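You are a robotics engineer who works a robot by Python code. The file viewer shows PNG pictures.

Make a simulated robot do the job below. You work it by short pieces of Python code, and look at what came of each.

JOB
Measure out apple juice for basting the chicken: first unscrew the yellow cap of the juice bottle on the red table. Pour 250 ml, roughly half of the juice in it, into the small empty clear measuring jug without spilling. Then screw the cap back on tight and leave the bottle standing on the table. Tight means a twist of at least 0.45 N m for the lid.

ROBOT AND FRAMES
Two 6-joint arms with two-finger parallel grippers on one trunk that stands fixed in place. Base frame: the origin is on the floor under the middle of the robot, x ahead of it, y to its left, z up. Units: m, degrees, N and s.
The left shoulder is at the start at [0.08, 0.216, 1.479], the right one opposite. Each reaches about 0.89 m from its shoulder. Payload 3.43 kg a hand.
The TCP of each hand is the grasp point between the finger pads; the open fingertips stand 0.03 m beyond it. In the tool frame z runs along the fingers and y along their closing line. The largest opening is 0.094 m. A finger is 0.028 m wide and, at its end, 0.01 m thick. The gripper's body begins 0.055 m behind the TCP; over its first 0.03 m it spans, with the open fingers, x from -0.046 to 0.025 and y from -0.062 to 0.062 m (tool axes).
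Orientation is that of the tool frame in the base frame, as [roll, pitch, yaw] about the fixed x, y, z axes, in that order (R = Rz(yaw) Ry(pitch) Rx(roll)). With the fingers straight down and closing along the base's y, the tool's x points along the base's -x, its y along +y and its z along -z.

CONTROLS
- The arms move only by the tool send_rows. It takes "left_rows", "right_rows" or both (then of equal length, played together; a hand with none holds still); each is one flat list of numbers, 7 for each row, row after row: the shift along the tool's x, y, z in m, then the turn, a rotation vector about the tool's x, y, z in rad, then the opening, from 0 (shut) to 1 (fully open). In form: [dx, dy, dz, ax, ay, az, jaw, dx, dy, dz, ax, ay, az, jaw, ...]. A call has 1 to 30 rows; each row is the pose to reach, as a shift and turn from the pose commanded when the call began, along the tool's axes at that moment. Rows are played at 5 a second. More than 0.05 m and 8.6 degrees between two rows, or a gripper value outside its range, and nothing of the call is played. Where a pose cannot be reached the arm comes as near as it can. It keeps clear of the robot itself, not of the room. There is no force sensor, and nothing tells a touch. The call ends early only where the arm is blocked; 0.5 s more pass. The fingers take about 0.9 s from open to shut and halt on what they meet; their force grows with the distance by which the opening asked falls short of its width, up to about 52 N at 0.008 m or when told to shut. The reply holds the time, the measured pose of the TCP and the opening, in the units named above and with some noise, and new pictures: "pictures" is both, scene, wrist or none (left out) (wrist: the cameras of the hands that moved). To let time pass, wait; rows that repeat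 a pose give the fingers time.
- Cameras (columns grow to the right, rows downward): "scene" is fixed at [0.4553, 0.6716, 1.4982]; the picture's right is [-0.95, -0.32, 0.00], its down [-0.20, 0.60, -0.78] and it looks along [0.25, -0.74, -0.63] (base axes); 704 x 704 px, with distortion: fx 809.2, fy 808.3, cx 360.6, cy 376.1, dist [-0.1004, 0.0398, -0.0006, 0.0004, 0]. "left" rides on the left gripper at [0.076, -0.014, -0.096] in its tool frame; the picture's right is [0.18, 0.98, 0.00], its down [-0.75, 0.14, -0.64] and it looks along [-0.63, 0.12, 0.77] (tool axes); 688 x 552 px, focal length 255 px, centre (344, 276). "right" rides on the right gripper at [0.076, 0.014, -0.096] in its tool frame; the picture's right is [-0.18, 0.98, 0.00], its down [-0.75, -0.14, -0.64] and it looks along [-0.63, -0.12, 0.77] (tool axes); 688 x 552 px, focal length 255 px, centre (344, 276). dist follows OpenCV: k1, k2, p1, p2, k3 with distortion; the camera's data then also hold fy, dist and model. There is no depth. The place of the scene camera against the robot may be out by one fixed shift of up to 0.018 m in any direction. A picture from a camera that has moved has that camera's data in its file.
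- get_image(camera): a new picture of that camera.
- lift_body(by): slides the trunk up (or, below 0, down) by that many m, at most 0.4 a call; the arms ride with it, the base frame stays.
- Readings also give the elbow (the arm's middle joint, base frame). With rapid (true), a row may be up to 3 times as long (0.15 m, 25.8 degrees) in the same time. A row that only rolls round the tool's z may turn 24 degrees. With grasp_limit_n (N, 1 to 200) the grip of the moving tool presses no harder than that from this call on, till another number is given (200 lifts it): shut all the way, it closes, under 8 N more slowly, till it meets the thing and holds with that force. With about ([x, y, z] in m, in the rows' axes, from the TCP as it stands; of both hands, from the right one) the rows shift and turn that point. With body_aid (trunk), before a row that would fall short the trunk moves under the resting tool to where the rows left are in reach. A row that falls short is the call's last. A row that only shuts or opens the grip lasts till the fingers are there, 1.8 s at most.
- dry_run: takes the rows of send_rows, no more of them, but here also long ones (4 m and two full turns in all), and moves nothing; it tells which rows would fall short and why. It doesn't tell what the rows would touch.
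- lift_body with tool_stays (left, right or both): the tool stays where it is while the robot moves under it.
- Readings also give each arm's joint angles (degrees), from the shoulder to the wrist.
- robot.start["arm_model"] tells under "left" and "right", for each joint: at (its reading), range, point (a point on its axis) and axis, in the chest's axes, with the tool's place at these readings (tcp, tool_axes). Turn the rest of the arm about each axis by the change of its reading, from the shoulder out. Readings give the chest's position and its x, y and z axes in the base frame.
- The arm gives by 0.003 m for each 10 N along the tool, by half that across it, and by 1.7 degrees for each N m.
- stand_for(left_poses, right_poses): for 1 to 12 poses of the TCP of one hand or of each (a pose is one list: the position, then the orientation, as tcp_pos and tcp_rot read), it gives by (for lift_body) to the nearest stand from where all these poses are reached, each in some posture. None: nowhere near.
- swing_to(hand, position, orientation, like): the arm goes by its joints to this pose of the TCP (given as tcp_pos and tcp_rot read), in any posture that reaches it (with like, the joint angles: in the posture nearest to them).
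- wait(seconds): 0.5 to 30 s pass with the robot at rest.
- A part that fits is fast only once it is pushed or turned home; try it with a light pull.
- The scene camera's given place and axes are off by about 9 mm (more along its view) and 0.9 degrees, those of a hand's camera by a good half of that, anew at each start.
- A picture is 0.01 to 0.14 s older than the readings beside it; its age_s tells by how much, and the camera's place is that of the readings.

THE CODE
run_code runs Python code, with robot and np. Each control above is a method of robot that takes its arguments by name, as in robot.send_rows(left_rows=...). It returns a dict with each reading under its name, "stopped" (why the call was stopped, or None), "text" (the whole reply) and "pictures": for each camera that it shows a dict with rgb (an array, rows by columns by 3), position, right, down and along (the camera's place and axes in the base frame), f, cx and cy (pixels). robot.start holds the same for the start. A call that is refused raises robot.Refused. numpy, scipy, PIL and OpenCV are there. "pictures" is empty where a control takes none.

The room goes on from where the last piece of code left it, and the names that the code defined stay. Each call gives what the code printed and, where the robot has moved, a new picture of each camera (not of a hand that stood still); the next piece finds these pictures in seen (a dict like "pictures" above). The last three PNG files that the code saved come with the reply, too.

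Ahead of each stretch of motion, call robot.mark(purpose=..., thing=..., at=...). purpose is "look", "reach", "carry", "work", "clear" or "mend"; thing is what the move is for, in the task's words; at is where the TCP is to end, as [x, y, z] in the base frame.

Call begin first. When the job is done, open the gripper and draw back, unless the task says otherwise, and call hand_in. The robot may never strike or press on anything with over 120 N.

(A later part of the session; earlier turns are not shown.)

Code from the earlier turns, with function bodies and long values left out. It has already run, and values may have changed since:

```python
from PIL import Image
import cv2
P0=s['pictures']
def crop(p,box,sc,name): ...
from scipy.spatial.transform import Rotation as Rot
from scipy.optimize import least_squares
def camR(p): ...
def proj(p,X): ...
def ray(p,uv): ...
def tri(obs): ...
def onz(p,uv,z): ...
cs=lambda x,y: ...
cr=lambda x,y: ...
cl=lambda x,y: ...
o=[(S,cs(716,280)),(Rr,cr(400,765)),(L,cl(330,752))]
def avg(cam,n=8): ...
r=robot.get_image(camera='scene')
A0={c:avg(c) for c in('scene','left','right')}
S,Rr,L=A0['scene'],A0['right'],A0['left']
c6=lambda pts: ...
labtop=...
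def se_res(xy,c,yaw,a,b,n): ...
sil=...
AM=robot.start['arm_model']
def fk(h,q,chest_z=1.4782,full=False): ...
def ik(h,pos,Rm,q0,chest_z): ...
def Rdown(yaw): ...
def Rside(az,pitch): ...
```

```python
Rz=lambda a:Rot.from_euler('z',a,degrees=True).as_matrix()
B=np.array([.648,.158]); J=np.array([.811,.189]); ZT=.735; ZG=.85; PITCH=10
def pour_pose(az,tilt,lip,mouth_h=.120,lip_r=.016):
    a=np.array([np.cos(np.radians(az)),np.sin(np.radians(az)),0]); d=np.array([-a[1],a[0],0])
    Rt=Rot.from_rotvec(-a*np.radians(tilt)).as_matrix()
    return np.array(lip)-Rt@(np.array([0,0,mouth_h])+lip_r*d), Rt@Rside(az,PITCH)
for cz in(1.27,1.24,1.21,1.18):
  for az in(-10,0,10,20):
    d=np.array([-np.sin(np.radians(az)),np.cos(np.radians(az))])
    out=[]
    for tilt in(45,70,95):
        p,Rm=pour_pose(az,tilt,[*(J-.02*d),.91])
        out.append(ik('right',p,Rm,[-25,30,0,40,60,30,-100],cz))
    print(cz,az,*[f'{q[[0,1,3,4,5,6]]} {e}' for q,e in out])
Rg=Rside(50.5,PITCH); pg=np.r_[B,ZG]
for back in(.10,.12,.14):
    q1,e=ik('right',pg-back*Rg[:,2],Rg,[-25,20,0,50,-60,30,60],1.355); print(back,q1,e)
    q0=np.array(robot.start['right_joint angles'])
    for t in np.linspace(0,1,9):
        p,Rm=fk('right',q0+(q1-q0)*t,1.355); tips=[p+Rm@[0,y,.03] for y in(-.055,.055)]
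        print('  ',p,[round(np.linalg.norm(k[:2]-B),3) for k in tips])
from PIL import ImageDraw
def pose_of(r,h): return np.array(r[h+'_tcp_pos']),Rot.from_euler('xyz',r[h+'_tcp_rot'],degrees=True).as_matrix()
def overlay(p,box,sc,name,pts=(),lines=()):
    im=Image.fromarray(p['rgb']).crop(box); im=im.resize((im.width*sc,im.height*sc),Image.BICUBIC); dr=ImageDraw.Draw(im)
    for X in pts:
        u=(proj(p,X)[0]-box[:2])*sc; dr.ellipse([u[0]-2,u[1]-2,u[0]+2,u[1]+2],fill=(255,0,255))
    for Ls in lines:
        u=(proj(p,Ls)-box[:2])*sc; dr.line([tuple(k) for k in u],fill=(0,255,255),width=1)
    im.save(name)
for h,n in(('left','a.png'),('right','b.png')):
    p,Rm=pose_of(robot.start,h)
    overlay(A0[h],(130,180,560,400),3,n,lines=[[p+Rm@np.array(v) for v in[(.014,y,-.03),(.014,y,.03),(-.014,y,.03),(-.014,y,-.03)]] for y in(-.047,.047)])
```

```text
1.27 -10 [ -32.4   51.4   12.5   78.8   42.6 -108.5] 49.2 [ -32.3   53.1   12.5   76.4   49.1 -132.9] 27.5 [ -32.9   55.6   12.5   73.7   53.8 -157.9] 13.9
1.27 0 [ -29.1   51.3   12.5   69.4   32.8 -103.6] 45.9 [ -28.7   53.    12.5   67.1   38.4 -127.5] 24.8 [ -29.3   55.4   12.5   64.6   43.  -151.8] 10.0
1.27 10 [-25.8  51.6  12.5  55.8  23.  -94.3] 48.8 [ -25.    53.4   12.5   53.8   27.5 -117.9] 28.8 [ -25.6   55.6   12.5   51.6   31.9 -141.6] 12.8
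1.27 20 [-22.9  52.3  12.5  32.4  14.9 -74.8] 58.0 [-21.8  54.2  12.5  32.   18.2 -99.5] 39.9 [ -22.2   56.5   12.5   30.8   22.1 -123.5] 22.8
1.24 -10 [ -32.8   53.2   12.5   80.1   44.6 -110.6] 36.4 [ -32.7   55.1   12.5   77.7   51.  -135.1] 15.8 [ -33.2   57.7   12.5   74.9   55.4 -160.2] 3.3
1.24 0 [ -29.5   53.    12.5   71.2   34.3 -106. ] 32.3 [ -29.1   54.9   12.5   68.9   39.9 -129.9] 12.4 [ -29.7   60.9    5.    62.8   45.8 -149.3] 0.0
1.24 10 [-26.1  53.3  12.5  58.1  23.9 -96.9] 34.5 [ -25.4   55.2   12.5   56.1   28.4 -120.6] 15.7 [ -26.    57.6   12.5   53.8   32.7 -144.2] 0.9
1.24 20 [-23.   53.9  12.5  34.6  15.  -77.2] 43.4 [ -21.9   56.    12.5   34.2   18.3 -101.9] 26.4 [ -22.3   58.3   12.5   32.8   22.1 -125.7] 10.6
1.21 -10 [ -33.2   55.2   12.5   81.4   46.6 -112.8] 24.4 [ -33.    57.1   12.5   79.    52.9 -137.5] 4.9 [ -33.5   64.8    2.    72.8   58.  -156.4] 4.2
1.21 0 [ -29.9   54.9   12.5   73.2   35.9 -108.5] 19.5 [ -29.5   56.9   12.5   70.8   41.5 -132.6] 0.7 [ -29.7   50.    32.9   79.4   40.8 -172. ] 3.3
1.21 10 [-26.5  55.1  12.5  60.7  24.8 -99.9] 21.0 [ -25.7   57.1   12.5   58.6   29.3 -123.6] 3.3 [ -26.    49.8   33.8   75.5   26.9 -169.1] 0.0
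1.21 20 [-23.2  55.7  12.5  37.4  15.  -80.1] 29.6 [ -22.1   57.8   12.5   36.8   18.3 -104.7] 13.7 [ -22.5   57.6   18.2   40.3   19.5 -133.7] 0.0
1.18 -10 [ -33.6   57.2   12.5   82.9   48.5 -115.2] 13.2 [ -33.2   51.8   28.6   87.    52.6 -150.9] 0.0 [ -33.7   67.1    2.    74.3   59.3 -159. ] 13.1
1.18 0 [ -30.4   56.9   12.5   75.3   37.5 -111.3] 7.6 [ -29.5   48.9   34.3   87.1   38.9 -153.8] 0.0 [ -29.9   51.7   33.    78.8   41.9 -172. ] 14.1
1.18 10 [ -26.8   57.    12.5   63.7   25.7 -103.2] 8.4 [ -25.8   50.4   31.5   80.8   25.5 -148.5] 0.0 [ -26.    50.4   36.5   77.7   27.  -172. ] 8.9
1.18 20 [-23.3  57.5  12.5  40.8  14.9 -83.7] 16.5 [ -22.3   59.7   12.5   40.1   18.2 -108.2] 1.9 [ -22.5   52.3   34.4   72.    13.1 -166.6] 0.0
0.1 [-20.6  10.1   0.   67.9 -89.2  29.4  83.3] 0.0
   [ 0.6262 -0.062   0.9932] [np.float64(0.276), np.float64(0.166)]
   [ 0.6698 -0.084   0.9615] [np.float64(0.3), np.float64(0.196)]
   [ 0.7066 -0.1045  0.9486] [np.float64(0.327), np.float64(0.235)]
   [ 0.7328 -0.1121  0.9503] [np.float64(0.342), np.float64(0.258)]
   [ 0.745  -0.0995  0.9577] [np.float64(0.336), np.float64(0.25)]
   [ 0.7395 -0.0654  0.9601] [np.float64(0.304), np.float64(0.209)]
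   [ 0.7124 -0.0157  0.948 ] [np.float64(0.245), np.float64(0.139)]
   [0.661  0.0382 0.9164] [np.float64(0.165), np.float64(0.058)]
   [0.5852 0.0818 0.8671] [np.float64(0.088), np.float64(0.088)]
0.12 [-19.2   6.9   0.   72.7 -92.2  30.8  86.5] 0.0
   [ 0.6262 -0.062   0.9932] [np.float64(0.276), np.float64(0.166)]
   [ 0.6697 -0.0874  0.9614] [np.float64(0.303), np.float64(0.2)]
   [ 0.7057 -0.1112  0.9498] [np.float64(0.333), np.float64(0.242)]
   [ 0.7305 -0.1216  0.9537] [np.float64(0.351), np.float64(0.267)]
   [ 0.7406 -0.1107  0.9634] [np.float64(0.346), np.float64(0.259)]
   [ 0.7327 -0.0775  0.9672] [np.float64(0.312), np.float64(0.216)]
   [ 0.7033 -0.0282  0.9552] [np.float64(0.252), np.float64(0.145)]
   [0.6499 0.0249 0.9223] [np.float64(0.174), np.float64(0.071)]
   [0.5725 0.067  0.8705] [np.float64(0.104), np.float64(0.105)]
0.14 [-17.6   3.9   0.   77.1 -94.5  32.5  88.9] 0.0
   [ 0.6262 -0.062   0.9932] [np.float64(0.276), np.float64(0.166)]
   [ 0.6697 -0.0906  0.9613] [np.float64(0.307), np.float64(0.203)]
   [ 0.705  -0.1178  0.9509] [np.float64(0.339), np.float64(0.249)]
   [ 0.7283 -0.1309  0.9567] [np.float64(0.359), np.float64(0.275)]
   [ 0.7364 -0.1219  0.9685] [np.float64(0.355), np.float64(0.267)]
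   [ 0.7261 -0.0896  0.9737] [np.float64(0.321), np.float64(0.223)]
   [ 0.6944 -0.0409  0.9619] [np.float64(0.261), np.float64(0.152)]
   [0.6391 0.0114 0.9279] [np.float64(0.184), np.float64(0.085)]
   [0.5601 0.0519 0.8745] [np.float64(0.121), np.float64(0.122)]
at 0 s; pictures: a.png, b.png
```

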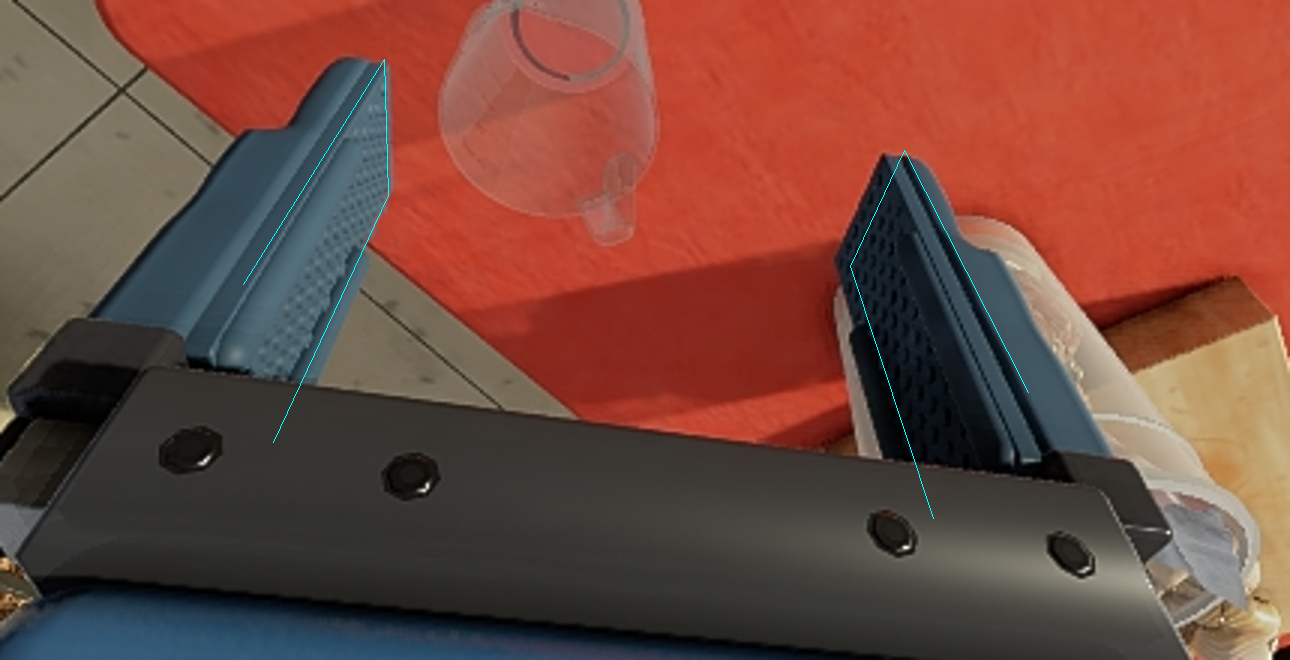

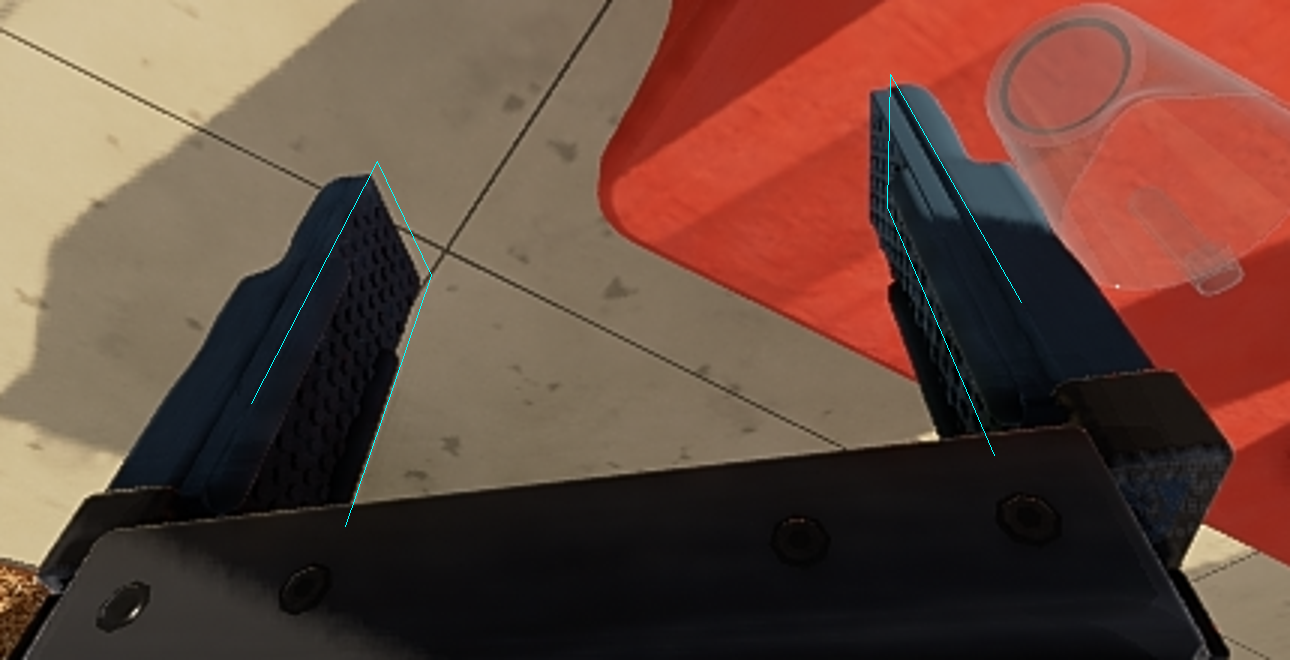

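```python
def grasp_pose(p,zg,back,az=50.5):
    a=np.array([np.cos(np.radians(az)),np.sin(np.radians(az)),0])
    return np.r_[B,zg]-back*a,Rside(az,p)
def pour_pose(az,tilt,lip,p,zg,back,lip_r=.017,zm=.970):
    a=np.array([np.cos(np.radians(az)),np.sin(np.radians(az)),0]); d=np.array([-a[1],a[0],0])
    Rt=Rot.from_rotvec(-a*np.radians(tilt)).as_matrix()
    return np.array(lip)-Rt@(np.array([0,0,zm-zg])+lip_r*d+back*a), Rt@Rside(az,p)
ix=[0,1,3,4,5,6]
for p,zg,back in((15,.835,.008),(20,.825,.012),(25,.815,.015)):
    print('pitch',p,zg)
    for cz in(1.36,1.345):
        q,e=ik('right',*grasp_pose(p,zg,back),[-27,30,0,35,90,-20,-90],cz); print(' grasp',cz,q[ix],e)
    for cz in(1.20,1.17,1.14):
      for az in(0,10):
        d=np.array([-np.sin(np.radians(az)),np.cos(np.radians(az))]); out=[]
        for tilt in(65,80,97):
            out.append(ik('right',*pour_pose(az,tilt,[*(J-.022*d),.91],p,zg,back),[-25,45,0,40,-90,-30,20],cz))
        print(' ',cz,az,*[f'{q[ix]} {e}' for q,e in out])
```

```text
pitch 15 0.835
 grasp 1.36 [ -26.1   33.3   27.   118.   -26.8 -127.4] 0.0
 grasp 1.345 [ -26.1   29.4   37.2  105.6  -24.4 -113.7] 0.0
  1.2 0 [-29.8  51.4  24.6 -95.7 -43.4  38. ] 0.0 [-29.6  47.7  36.1 -92.7 -44.4  15.9] 0.0 [-30.   46.9  42.  -93.6 -45.   -3.4] 0.0
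  1.2 10 [ -26.    53.7   20.  -105.6  -30.8   45.9] 0.0 [-25.8  48.9  33.6 -97.4 -30.9  19.8] 0.0 [-26.2  47.6  40.7 -96.3 -31.3  -0.5] 0.0
  1.17 0 [-29.8  47.4  38.1 -85.6 -43.3  24.1] 0.0 [-29.6  46.   44.7 -85.6 -44.5   6. ] 0.0 [-30.   46.2  48.8 -87.6 -44.9 -12. ] 0.0
  1.17 10 [-26.   48.4  36.2 -86.8 -29.5  24.1] 0.0 [-25.8  47.   42.9 -85.1 -30.7   5.5] 0.0 [-26.2  46.8  47.7 -86.1 -31.2 -12.4] 0.0
  1.14 0 [-29.8  46.1  46.  -78.7 -44.2  14.6] 0.0 [-29.6  45.6  50.9 -79.8 -45.3  -2.1] 0.0 [-30.   46.3  53.9 -82.3 -45.4 -19.4] 0.0
  1.14 10 [-26.   46.9  44.6 -75.1 -30.6  10.6] 0.0 [-25.8  46.4  49.4 -75.5 -31.7  -5.7] 0.0 [-26.2  46.8  52.9 -77.5 -32.  -22.5] 0.0
pitch 20 0.825
 grasp 1.36 [ -26.2   31.6   31.6  101.8  -23.3 -111.5] 0.0
 grasp 1.345 [-26.2  28.6  40.1  88.8 -22.7 -97.5] 0.0
  1.2 0 [-30.3  54.3  19.3 -93.6 -48.   38.3] 0.0 [-30.1  49.5  32.8 -92.  -49.8  16.6] 0.0 [-30.5  48.5  38.8 -95.3 -50.6  -1.1] 0.0
  1.2 10 [ -26.6   57.2   13.3 -103.5  -35.5   45.9] 0.0 [-26.4  50.2  31.3 -95.8 -36.3  19.1] 0.0 [-26.8  48.8  38.3 -97.9 -37.1   1.5] 0.0
  1.17 0 [-30.3  48.8  35.9 -83.5 -48.3  23.3] 0.0 [-30.1  47.4  42.3 -85.8 -49.9   6.9] 0.0 [-30.5  47.5  46.1 -90.1 -50.3  -9.3] 0.0
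  1.17 10 [-26.6  49.4  34.8 -83.7 -34.7  21.8] 0.0 [-26.4  47.9  41.3 -85.3 -36.2   6.1] 0.0 [-26.8  47.7  45.7 -89.4 -36.7  -9.2] 0.0
  1.14 0 [-30.3  47.3  44.2 -77.6 -49.4  14.3] 0.0 [-30.1  46.8  48.8 -80.9 -50.6  -0.8] 0.0 [-30.5  47.5  51.6 -85.6 -50.5 -16.4] 0.0
  1.14 10 [-26.6  47.7  43.5 -74.  -36.    9.9] 0.0 [-26.4  47.3  48.  -77.3 -37.1  -3.9] 0.0 [-26.8  47.6  51.2 -82.1 -37.1 -18.2] 0.0
pitch 25 0.815
 grasp 1.36 [-26.4  31.4  33.4  85.3 -21.8 -95.6] 0.0
 grasp 1.345 [-26.4  28.6  41.4  72.8 -22.8 -82.2] 0.0
  1.2 0 [-30.5  57.9  12.5 -92.  -51.8  39.7] 2.5 [-30.5  52.6  26.7 -92.3 -55.   19.1] 0.0 [-30.8  51.1  33.5 -97.2 -56.2   2.1] 0.0
  1.2 10 [-26.9  58.   12.5 -97.5 -39.   41.1] 3.0 [-26.9  53.1  25.9 -96.1 -41.7  21. ] 0.0 [ -27.3   51.    33.8 -100.   -42.9    4.6] 0.0
  1.17 0 [-30.6  51.2  31.7 -82.4 -52.9  24. ] 0.0 [-30.5  49.5  38.4 -86.3 -55.1   8.7] 0.0 [-30.8  49.5  42.1 -92.4 -55.6  -6.3] 0.0
  1.17 10 [-27.   51.4  31.3 -82.6 -39.5  21.9] 0.0 [-26.9  49.8  37.9 -86.2 -41.5   7.8] 0.0 [-27.3  49.4  42.3 -92.5 -42.1  -5.7] 0.0
  1.14 0 [-30.6  49.2  41.1 -77.  -54.2  15. ] 0.0 [-30.5  48.6  45.6 -82.  -55.7   1.1] 0.0 [-30.8  49.2  48.2 -88.5 -55.6 -13.2] 0.0
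  1.14 10 [-27.   49.4  40.8 -74.  -41.1  10.6] 0.0 [-26.9  48.8  45.2 -79.2 -42.3  -1.6] 0.0 [-27.3  49.1  48.3 -86.2 -42.2 -14.1] 0.0
at 0 s; pictures: none, as the robot has not moved
```

```python
PITCH=20; ZG=.825; BACK=.010
pg,Rg=grasp_pose(PITCH,ZG,BACK)
LOG=[]  # calibration views
LOG.append(dict(r=robot.start,pics=A0))
robot.mark(purpose='reach',thing='juice bottle',at=list(pg))
r=robot.lift_body(by=-0.108); print(r['text'])
A1={c:avg(c) for c in('scene','left','right')}; LOG.append(dict(r=r,pics=A1))
cz=r['chest position'][2]
for back in(.09,.11):
    q1,e=ik('right',pg-back*Rg[:,2],Rg,[-25,20,0,50,80,-30,-90],cz); print(back,q1,e)
    q0=np.array(r['right_joint angles'])
    for t in np.linspace(0,1,11):
        p,Rm=fk('right',q0+(q1-q0)*t,cz); tips=[p+Rm@[0,y,.03] for y in(-.055,.055)]
        print('  ',p,[round(float(np.linalg.norm(k[:2]-B)),3) for k in tips])
```

```text
clock: 1.9
left_tcp_pos: [0.6834, 0.2153, 1.0461]
left_tcp_rot: [179.9, -0.1, -180.0]
left_gripper_width: 0.094
left_joint angles: [0.0, 48.6, 0.0, 64.8, 0.0, -113.4, 0.0]
left_elbow: [0.3757, 0.2149, 1.159]
right_tcp_pos: [0.6267, -0.0622, 1.0098]
right_tcp_rot: [179.9, 0.1, 180.0]
right_gripper_width: 0.0942
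right_joint angles: [-15.7, 40.3, 0.0, 73.7, 0.0, -114.1, 15.7]
right_elbow: [0.3314, -0.1432, 1.1217]
trunk travel left (down, up): [-0.703, 0.137]
chest position: [0.0014, 0.0003, 1.3716]
chest axes: [[1.0, 0.0, 0.0], [0.0, 1.0, 0.0], [0.0, 0.0, 1.0]]
0.09 [-21.5  11.8   0.   66.8  69.2 -29.2 -77.2] 0.0
   [ 0.6259 -0.0621  1.0098] [0.276, 0.167]
   [ 0.6269 -0.0311  0.9801] [0.239, 0.135]
   [0.6245 0.0003 0.9553] [0.199, 0.109]
   [0.6196 0.0301 0.9354] [0.159, 0.091]
   [0.6135 0.0567 0.9201] [0.123, 0.082]
   [0.6072 0.0785 0.9085] [0.093, 0.081]
   [0.6016 0.0943 0.8994] [0.072, 0.084]
   [0.5971 0.1032 0.8911] [0.06, 0.087]
   [0.5937 0.1047 0.8821] [0.059, 0.088]
   [0.5909 0.0986 0.8707] [0.068, 0.087]
   [0.5876 0.0849 0.8556] [0.086, 0.087]
0.11 [-20.2   8.5   0.   72.5  66.  -31.3 -73.8] 0.0
   [ 0.6259 -0.0621  1.0098] [0.276, 0.167]
   [ 0.626  -0.0339  0.9798] [0.242, 0.138]
   [ 0.6228 -0.0053  0.9547] [0.205, 0.114]
   [0.6174 0.0219 0.9345] [0.169, 0.097]
   [0.6105 0.0461 0.9188] [0.135, 0.089]
   [0.6033 0.0661 0.9071] [0.107, 0.088]
   [0.5964 0.0805 0.8982] [0.087, 0.091]
   [0.5903 0.0886 0.8908] [0.076, 0.094]
   [0.5852 0.0897 0.8833] [0.075, 0.097]
   [0.5805 0.0837 0.8743] [0.083, 0.099]
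   [0.5756 0.0705 0.8626] [0.101, 0.102]
at 2 s; pictures: scene, right, left
```

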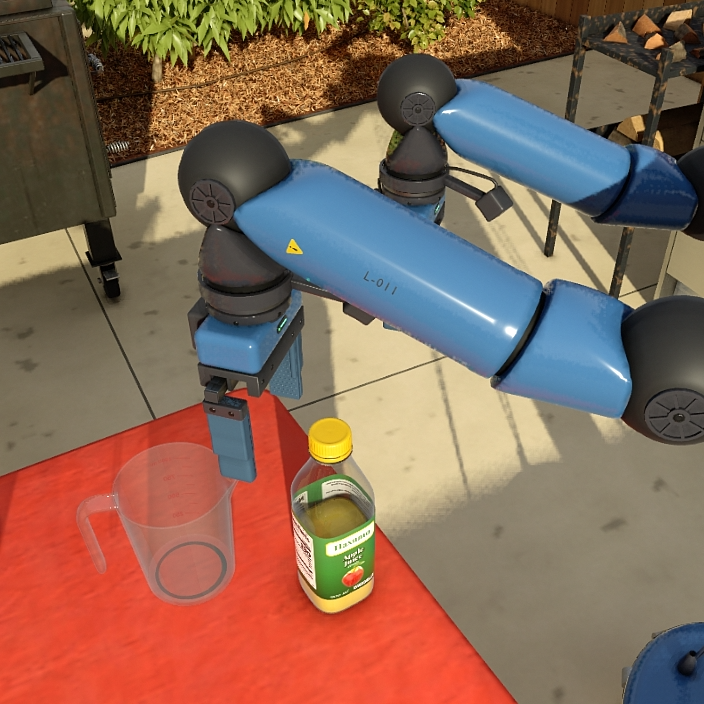

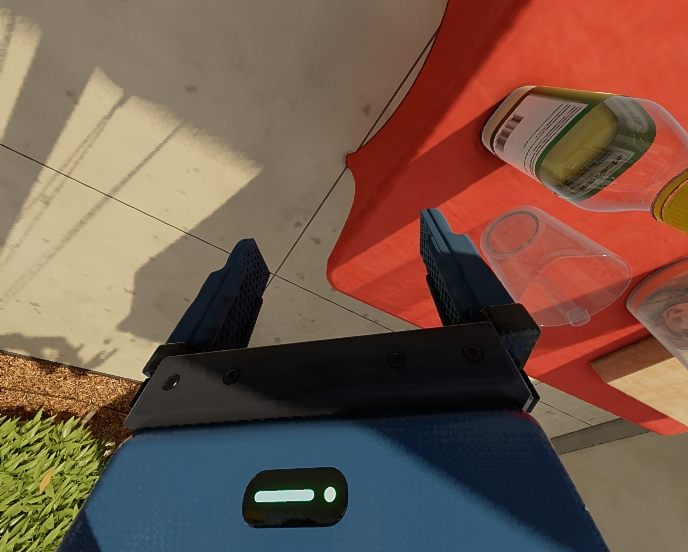

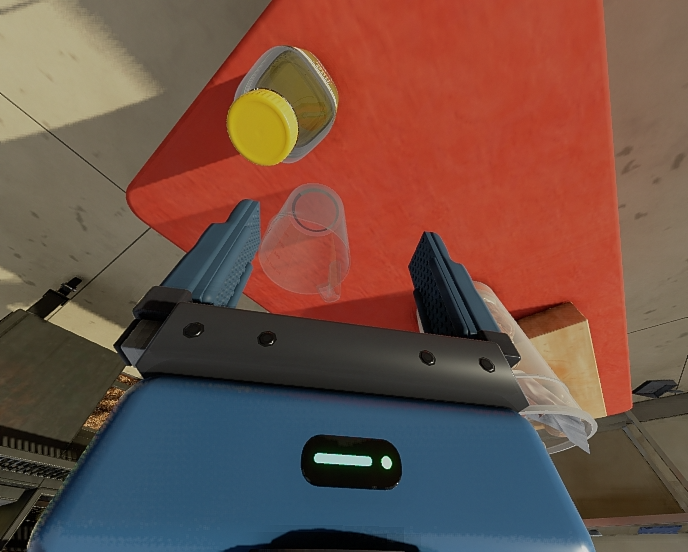

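```python
def eul(Rm): return [float(v) for v in Rot.from_matrix(Rm).as_euler('xyz',degrees=True)]
pre=pg-.11*Rg[:,2]
robot.mark(purpose='reach',thing='juice bottle',at=[float(v) for v in pg])
r=robot.swing_to(hand='right',position=[float(v) for v in pre],orientation=eul(Rg),like=[float(v) for v in q1]); print(r['text']); print(pre,eul(Rg))
CMD={'right':(pre.copy(),Rg.copy()),'left':(np.array([.6826,.2153,1.0463]),Rdown(0))}
A2={c:avg(c) for c in('scene','left','right')}; LOG.append(dict(r=r,pics=A2))
crop(A2['right'],(130,0,560,400),3,'a.png')
```

```text
clock: 4.4
left_tcp_pos: [0.6824, 0.215, 1.0456]
left_tcp_rot: [179.9, -0.1, -180.0]
left_gripper_width: 0.094
left_joint angles: [0.0, 48.6, 0.0, 64.7, 0.0, -113.3, 0.0]
left_elbow: [0.3757, 0.2149, 1.159]
right_tcp_pos: [0.5762, 0.0712, 0.8627]
right_tcp_rot: [-179.7, 70.0, -129.2]
right_gripper_width: 0.0942
right_joint angles: [-20.2, 8.5, 0.0, 72.4, 66.2, -31.3, -74.1]
right_elbow: [0.167, -0.1846, 1.0199]
trunk travel left (down, up): [-0.703, 0.137]
chest position: [0.0016, 0.0003, 1.3715]
chest axes: [[1.0, 0.0, -0.0002], [0.0, 1.0, 0.0], [0.0002, 0.0, 1.0]]
[0.5759 0.0705 0.8626] [179.99999999999994, 70.0, -129.50000000000003]
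at 4 s; pictures: scene, right, a.png
```

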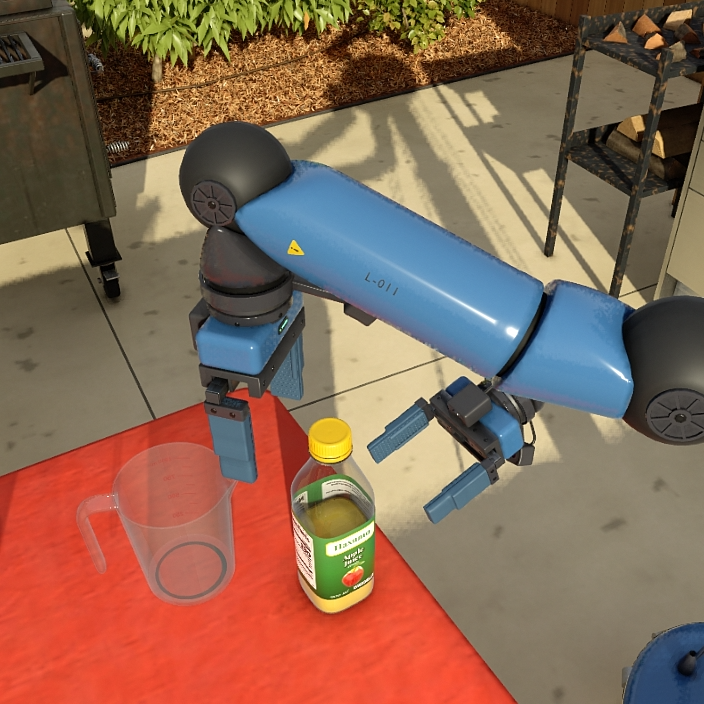

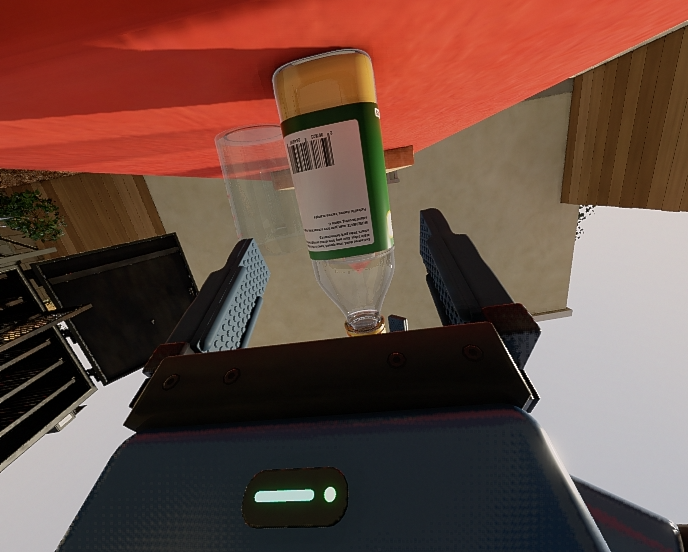

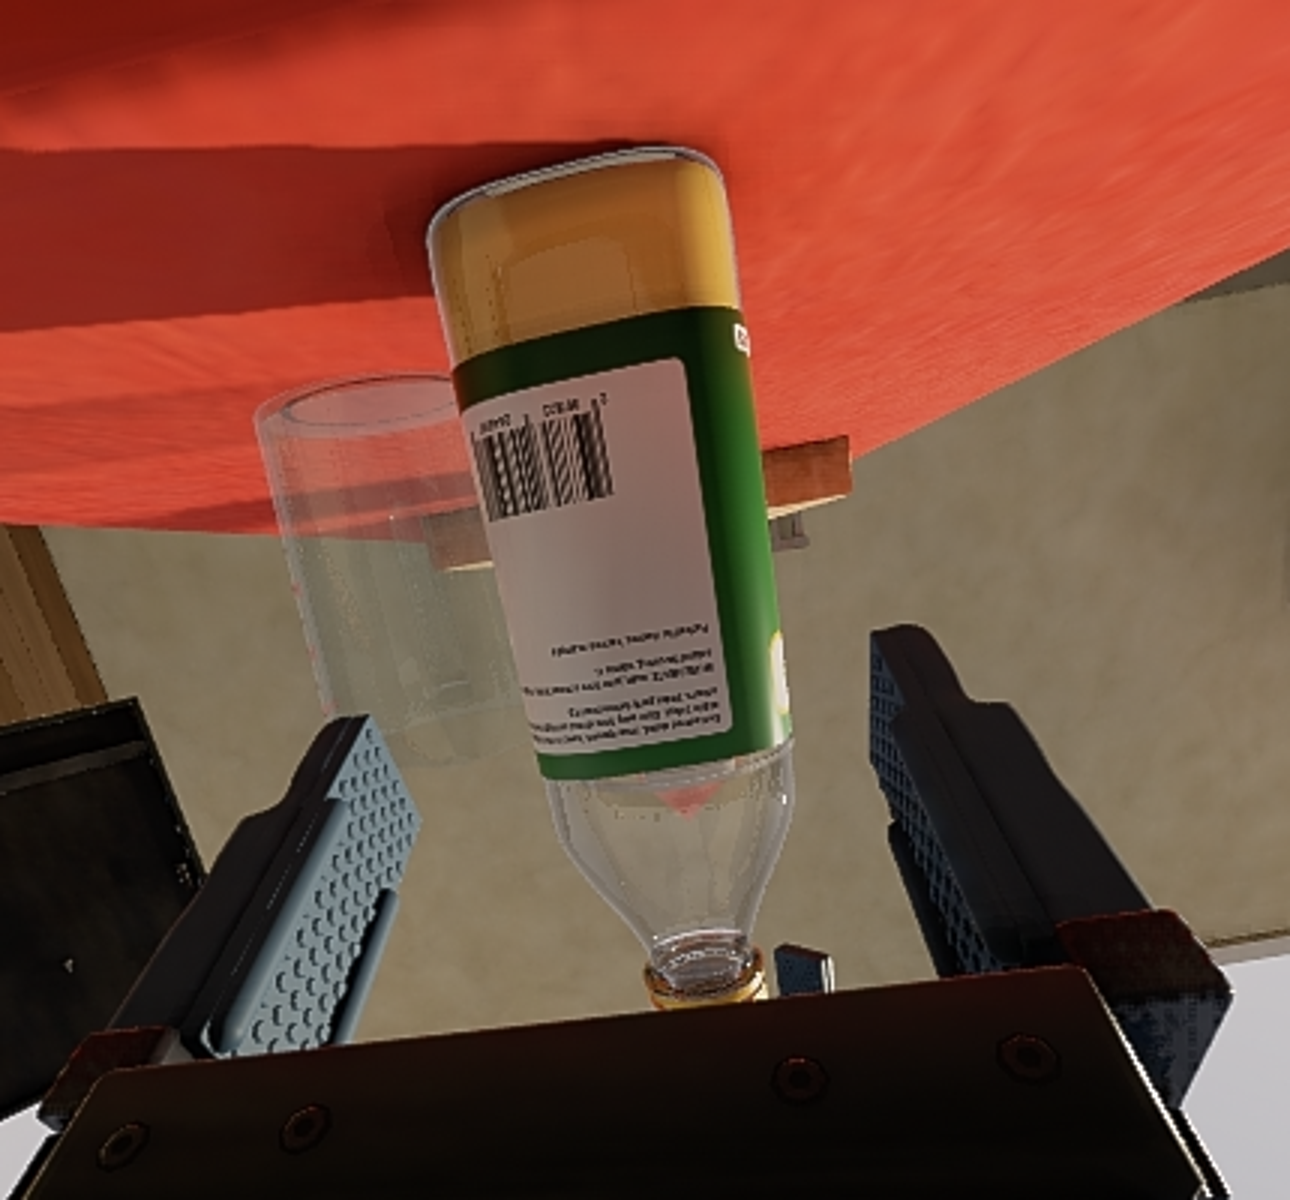

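```python
def tips(r,h,w=.047): 
    p,Rm=pose_of(r,h); return [[p+Rm@np.array(v) for v in[(.014,y,0),(.014,y,.03),(-.014,y,.03),(-.014,y,0)]] for y in(-w,w)]
overlay(A2['scene'],(350,380,520,540),7,'a.png',lines=tips(r,'right'))
overlay(A2['scene'],(190,340,330,500),7,'b.png',lines=tips(r,'left'))
crop(A1['left'],(215,35,365,310),5,'c.png')
```

```text
at 4 s; pictures: a.png, b.png, c.png
```

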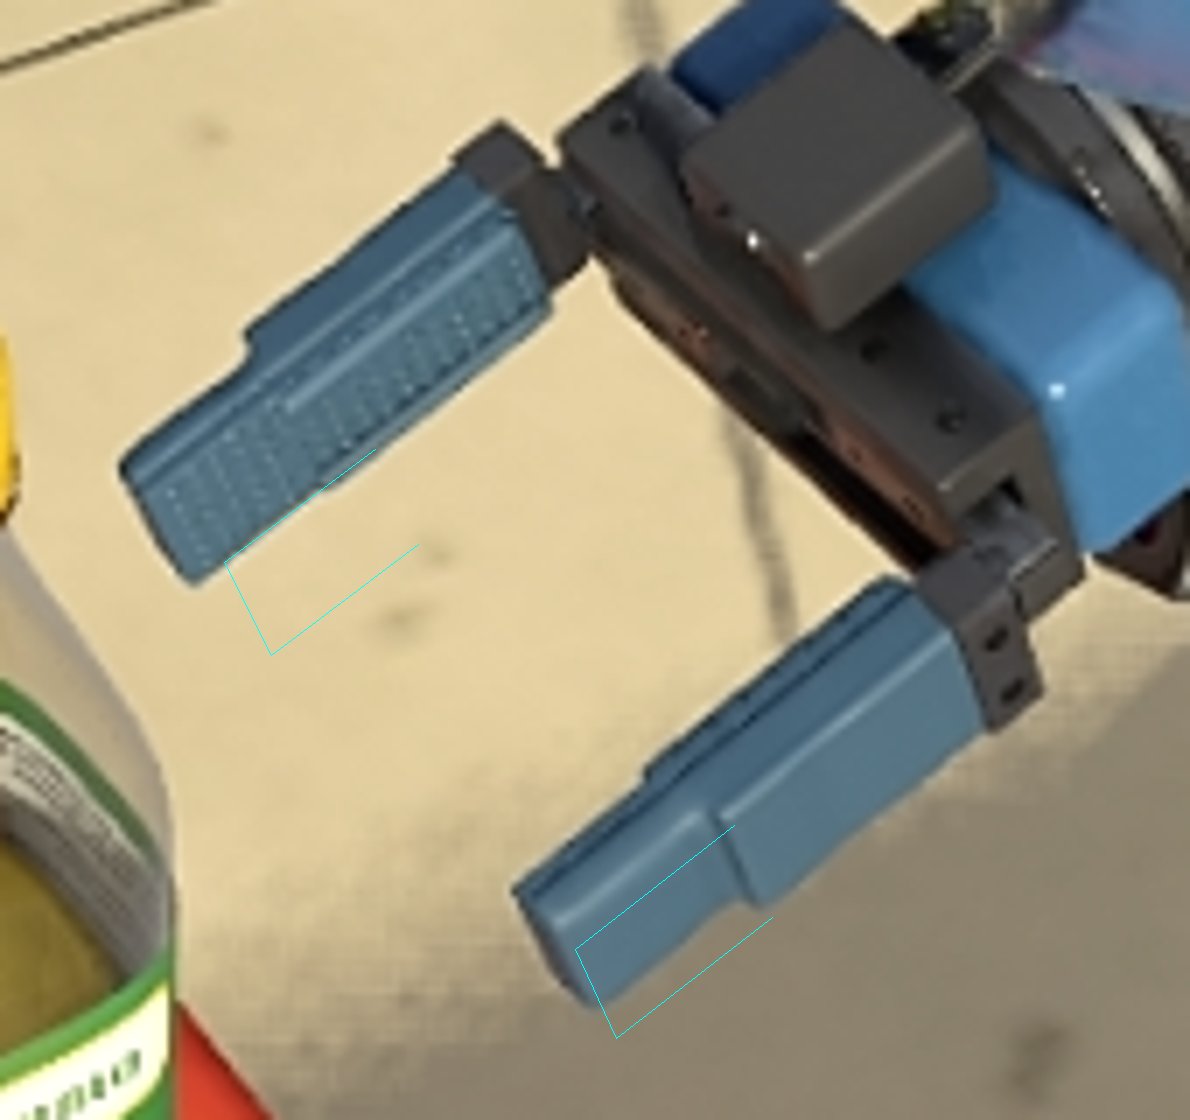

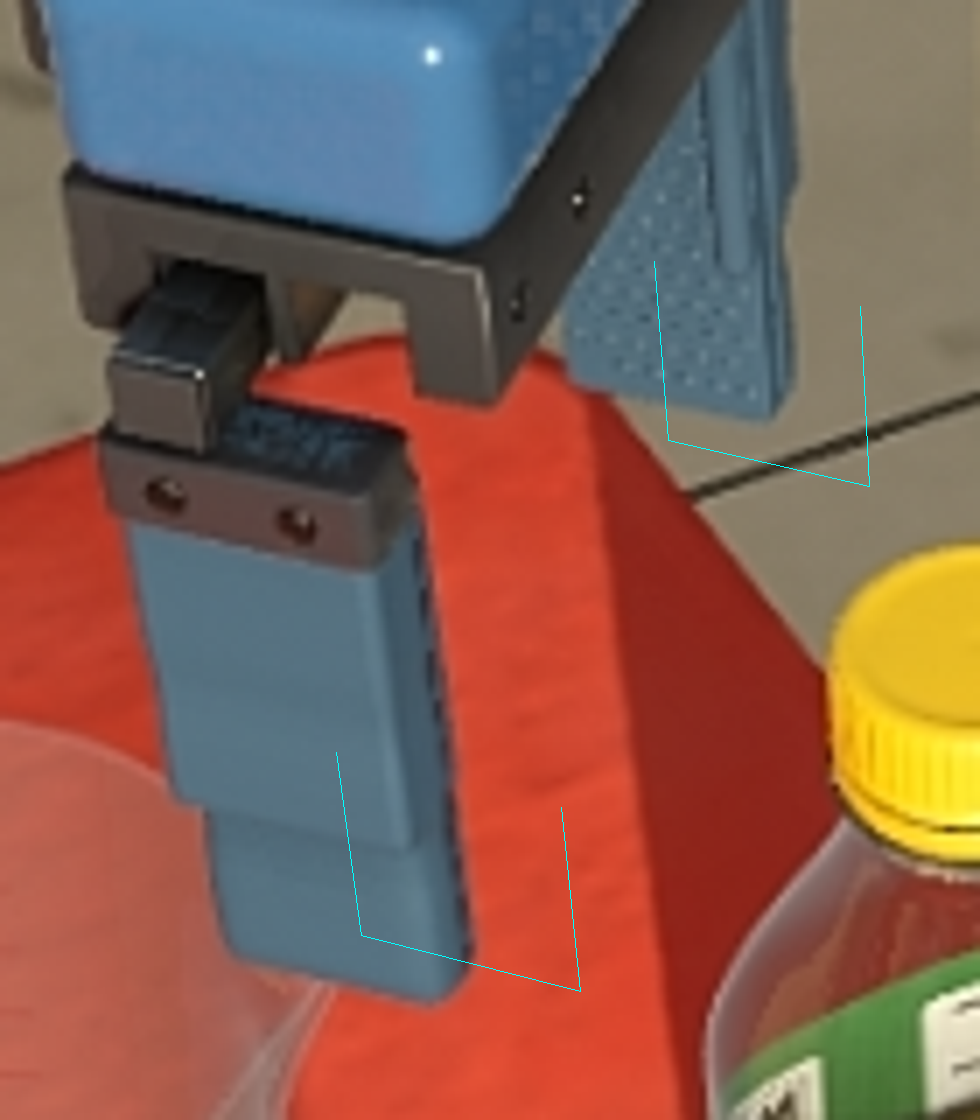

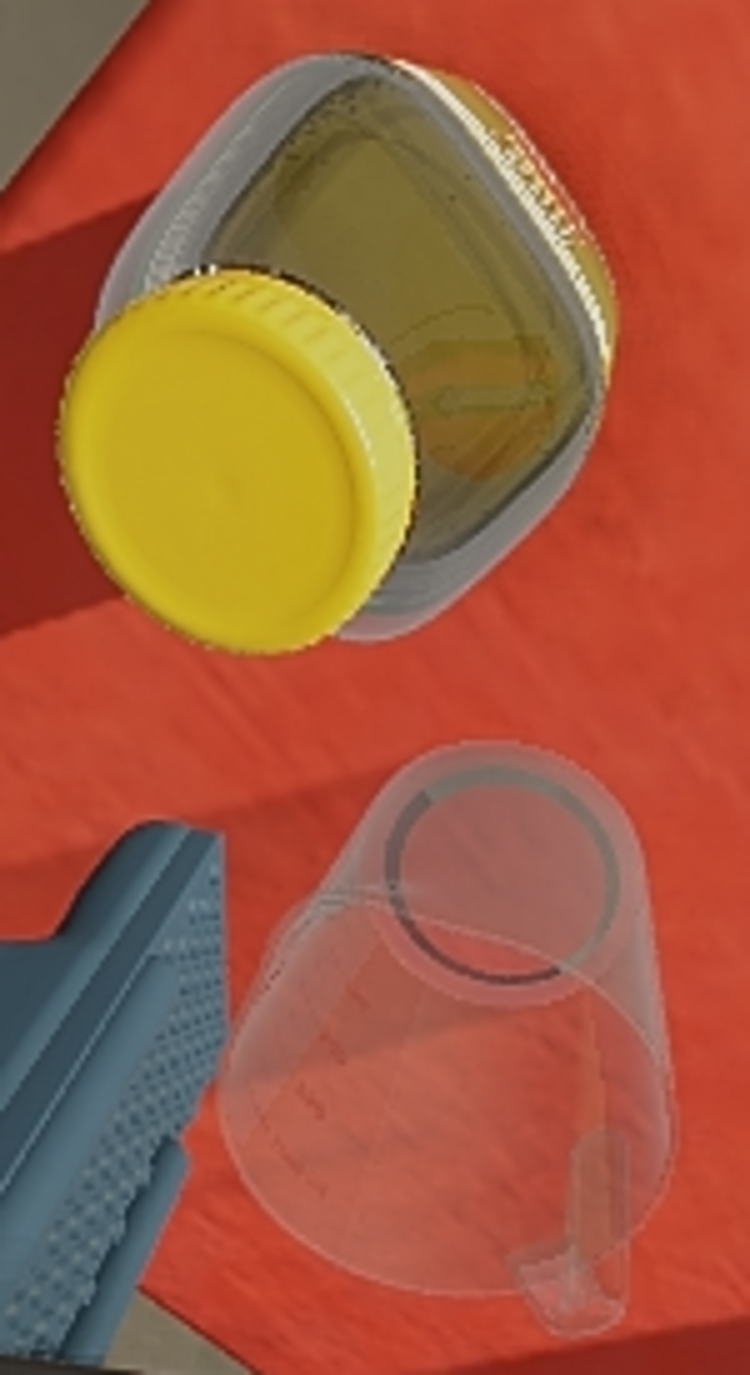

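```python
overlay(A0['scene'],(190,220,430,390),5,'a.png',lines=tips(robot.start,'left')+tips(robot.start,'right'))
crop(A1['right'],(470,75,688,335),5,'b.png')
crop(A0['right'],(445,70,625,285),6,'c.png')
```

```text
at 4 s; pictures: a.png, b.png, c.png
```

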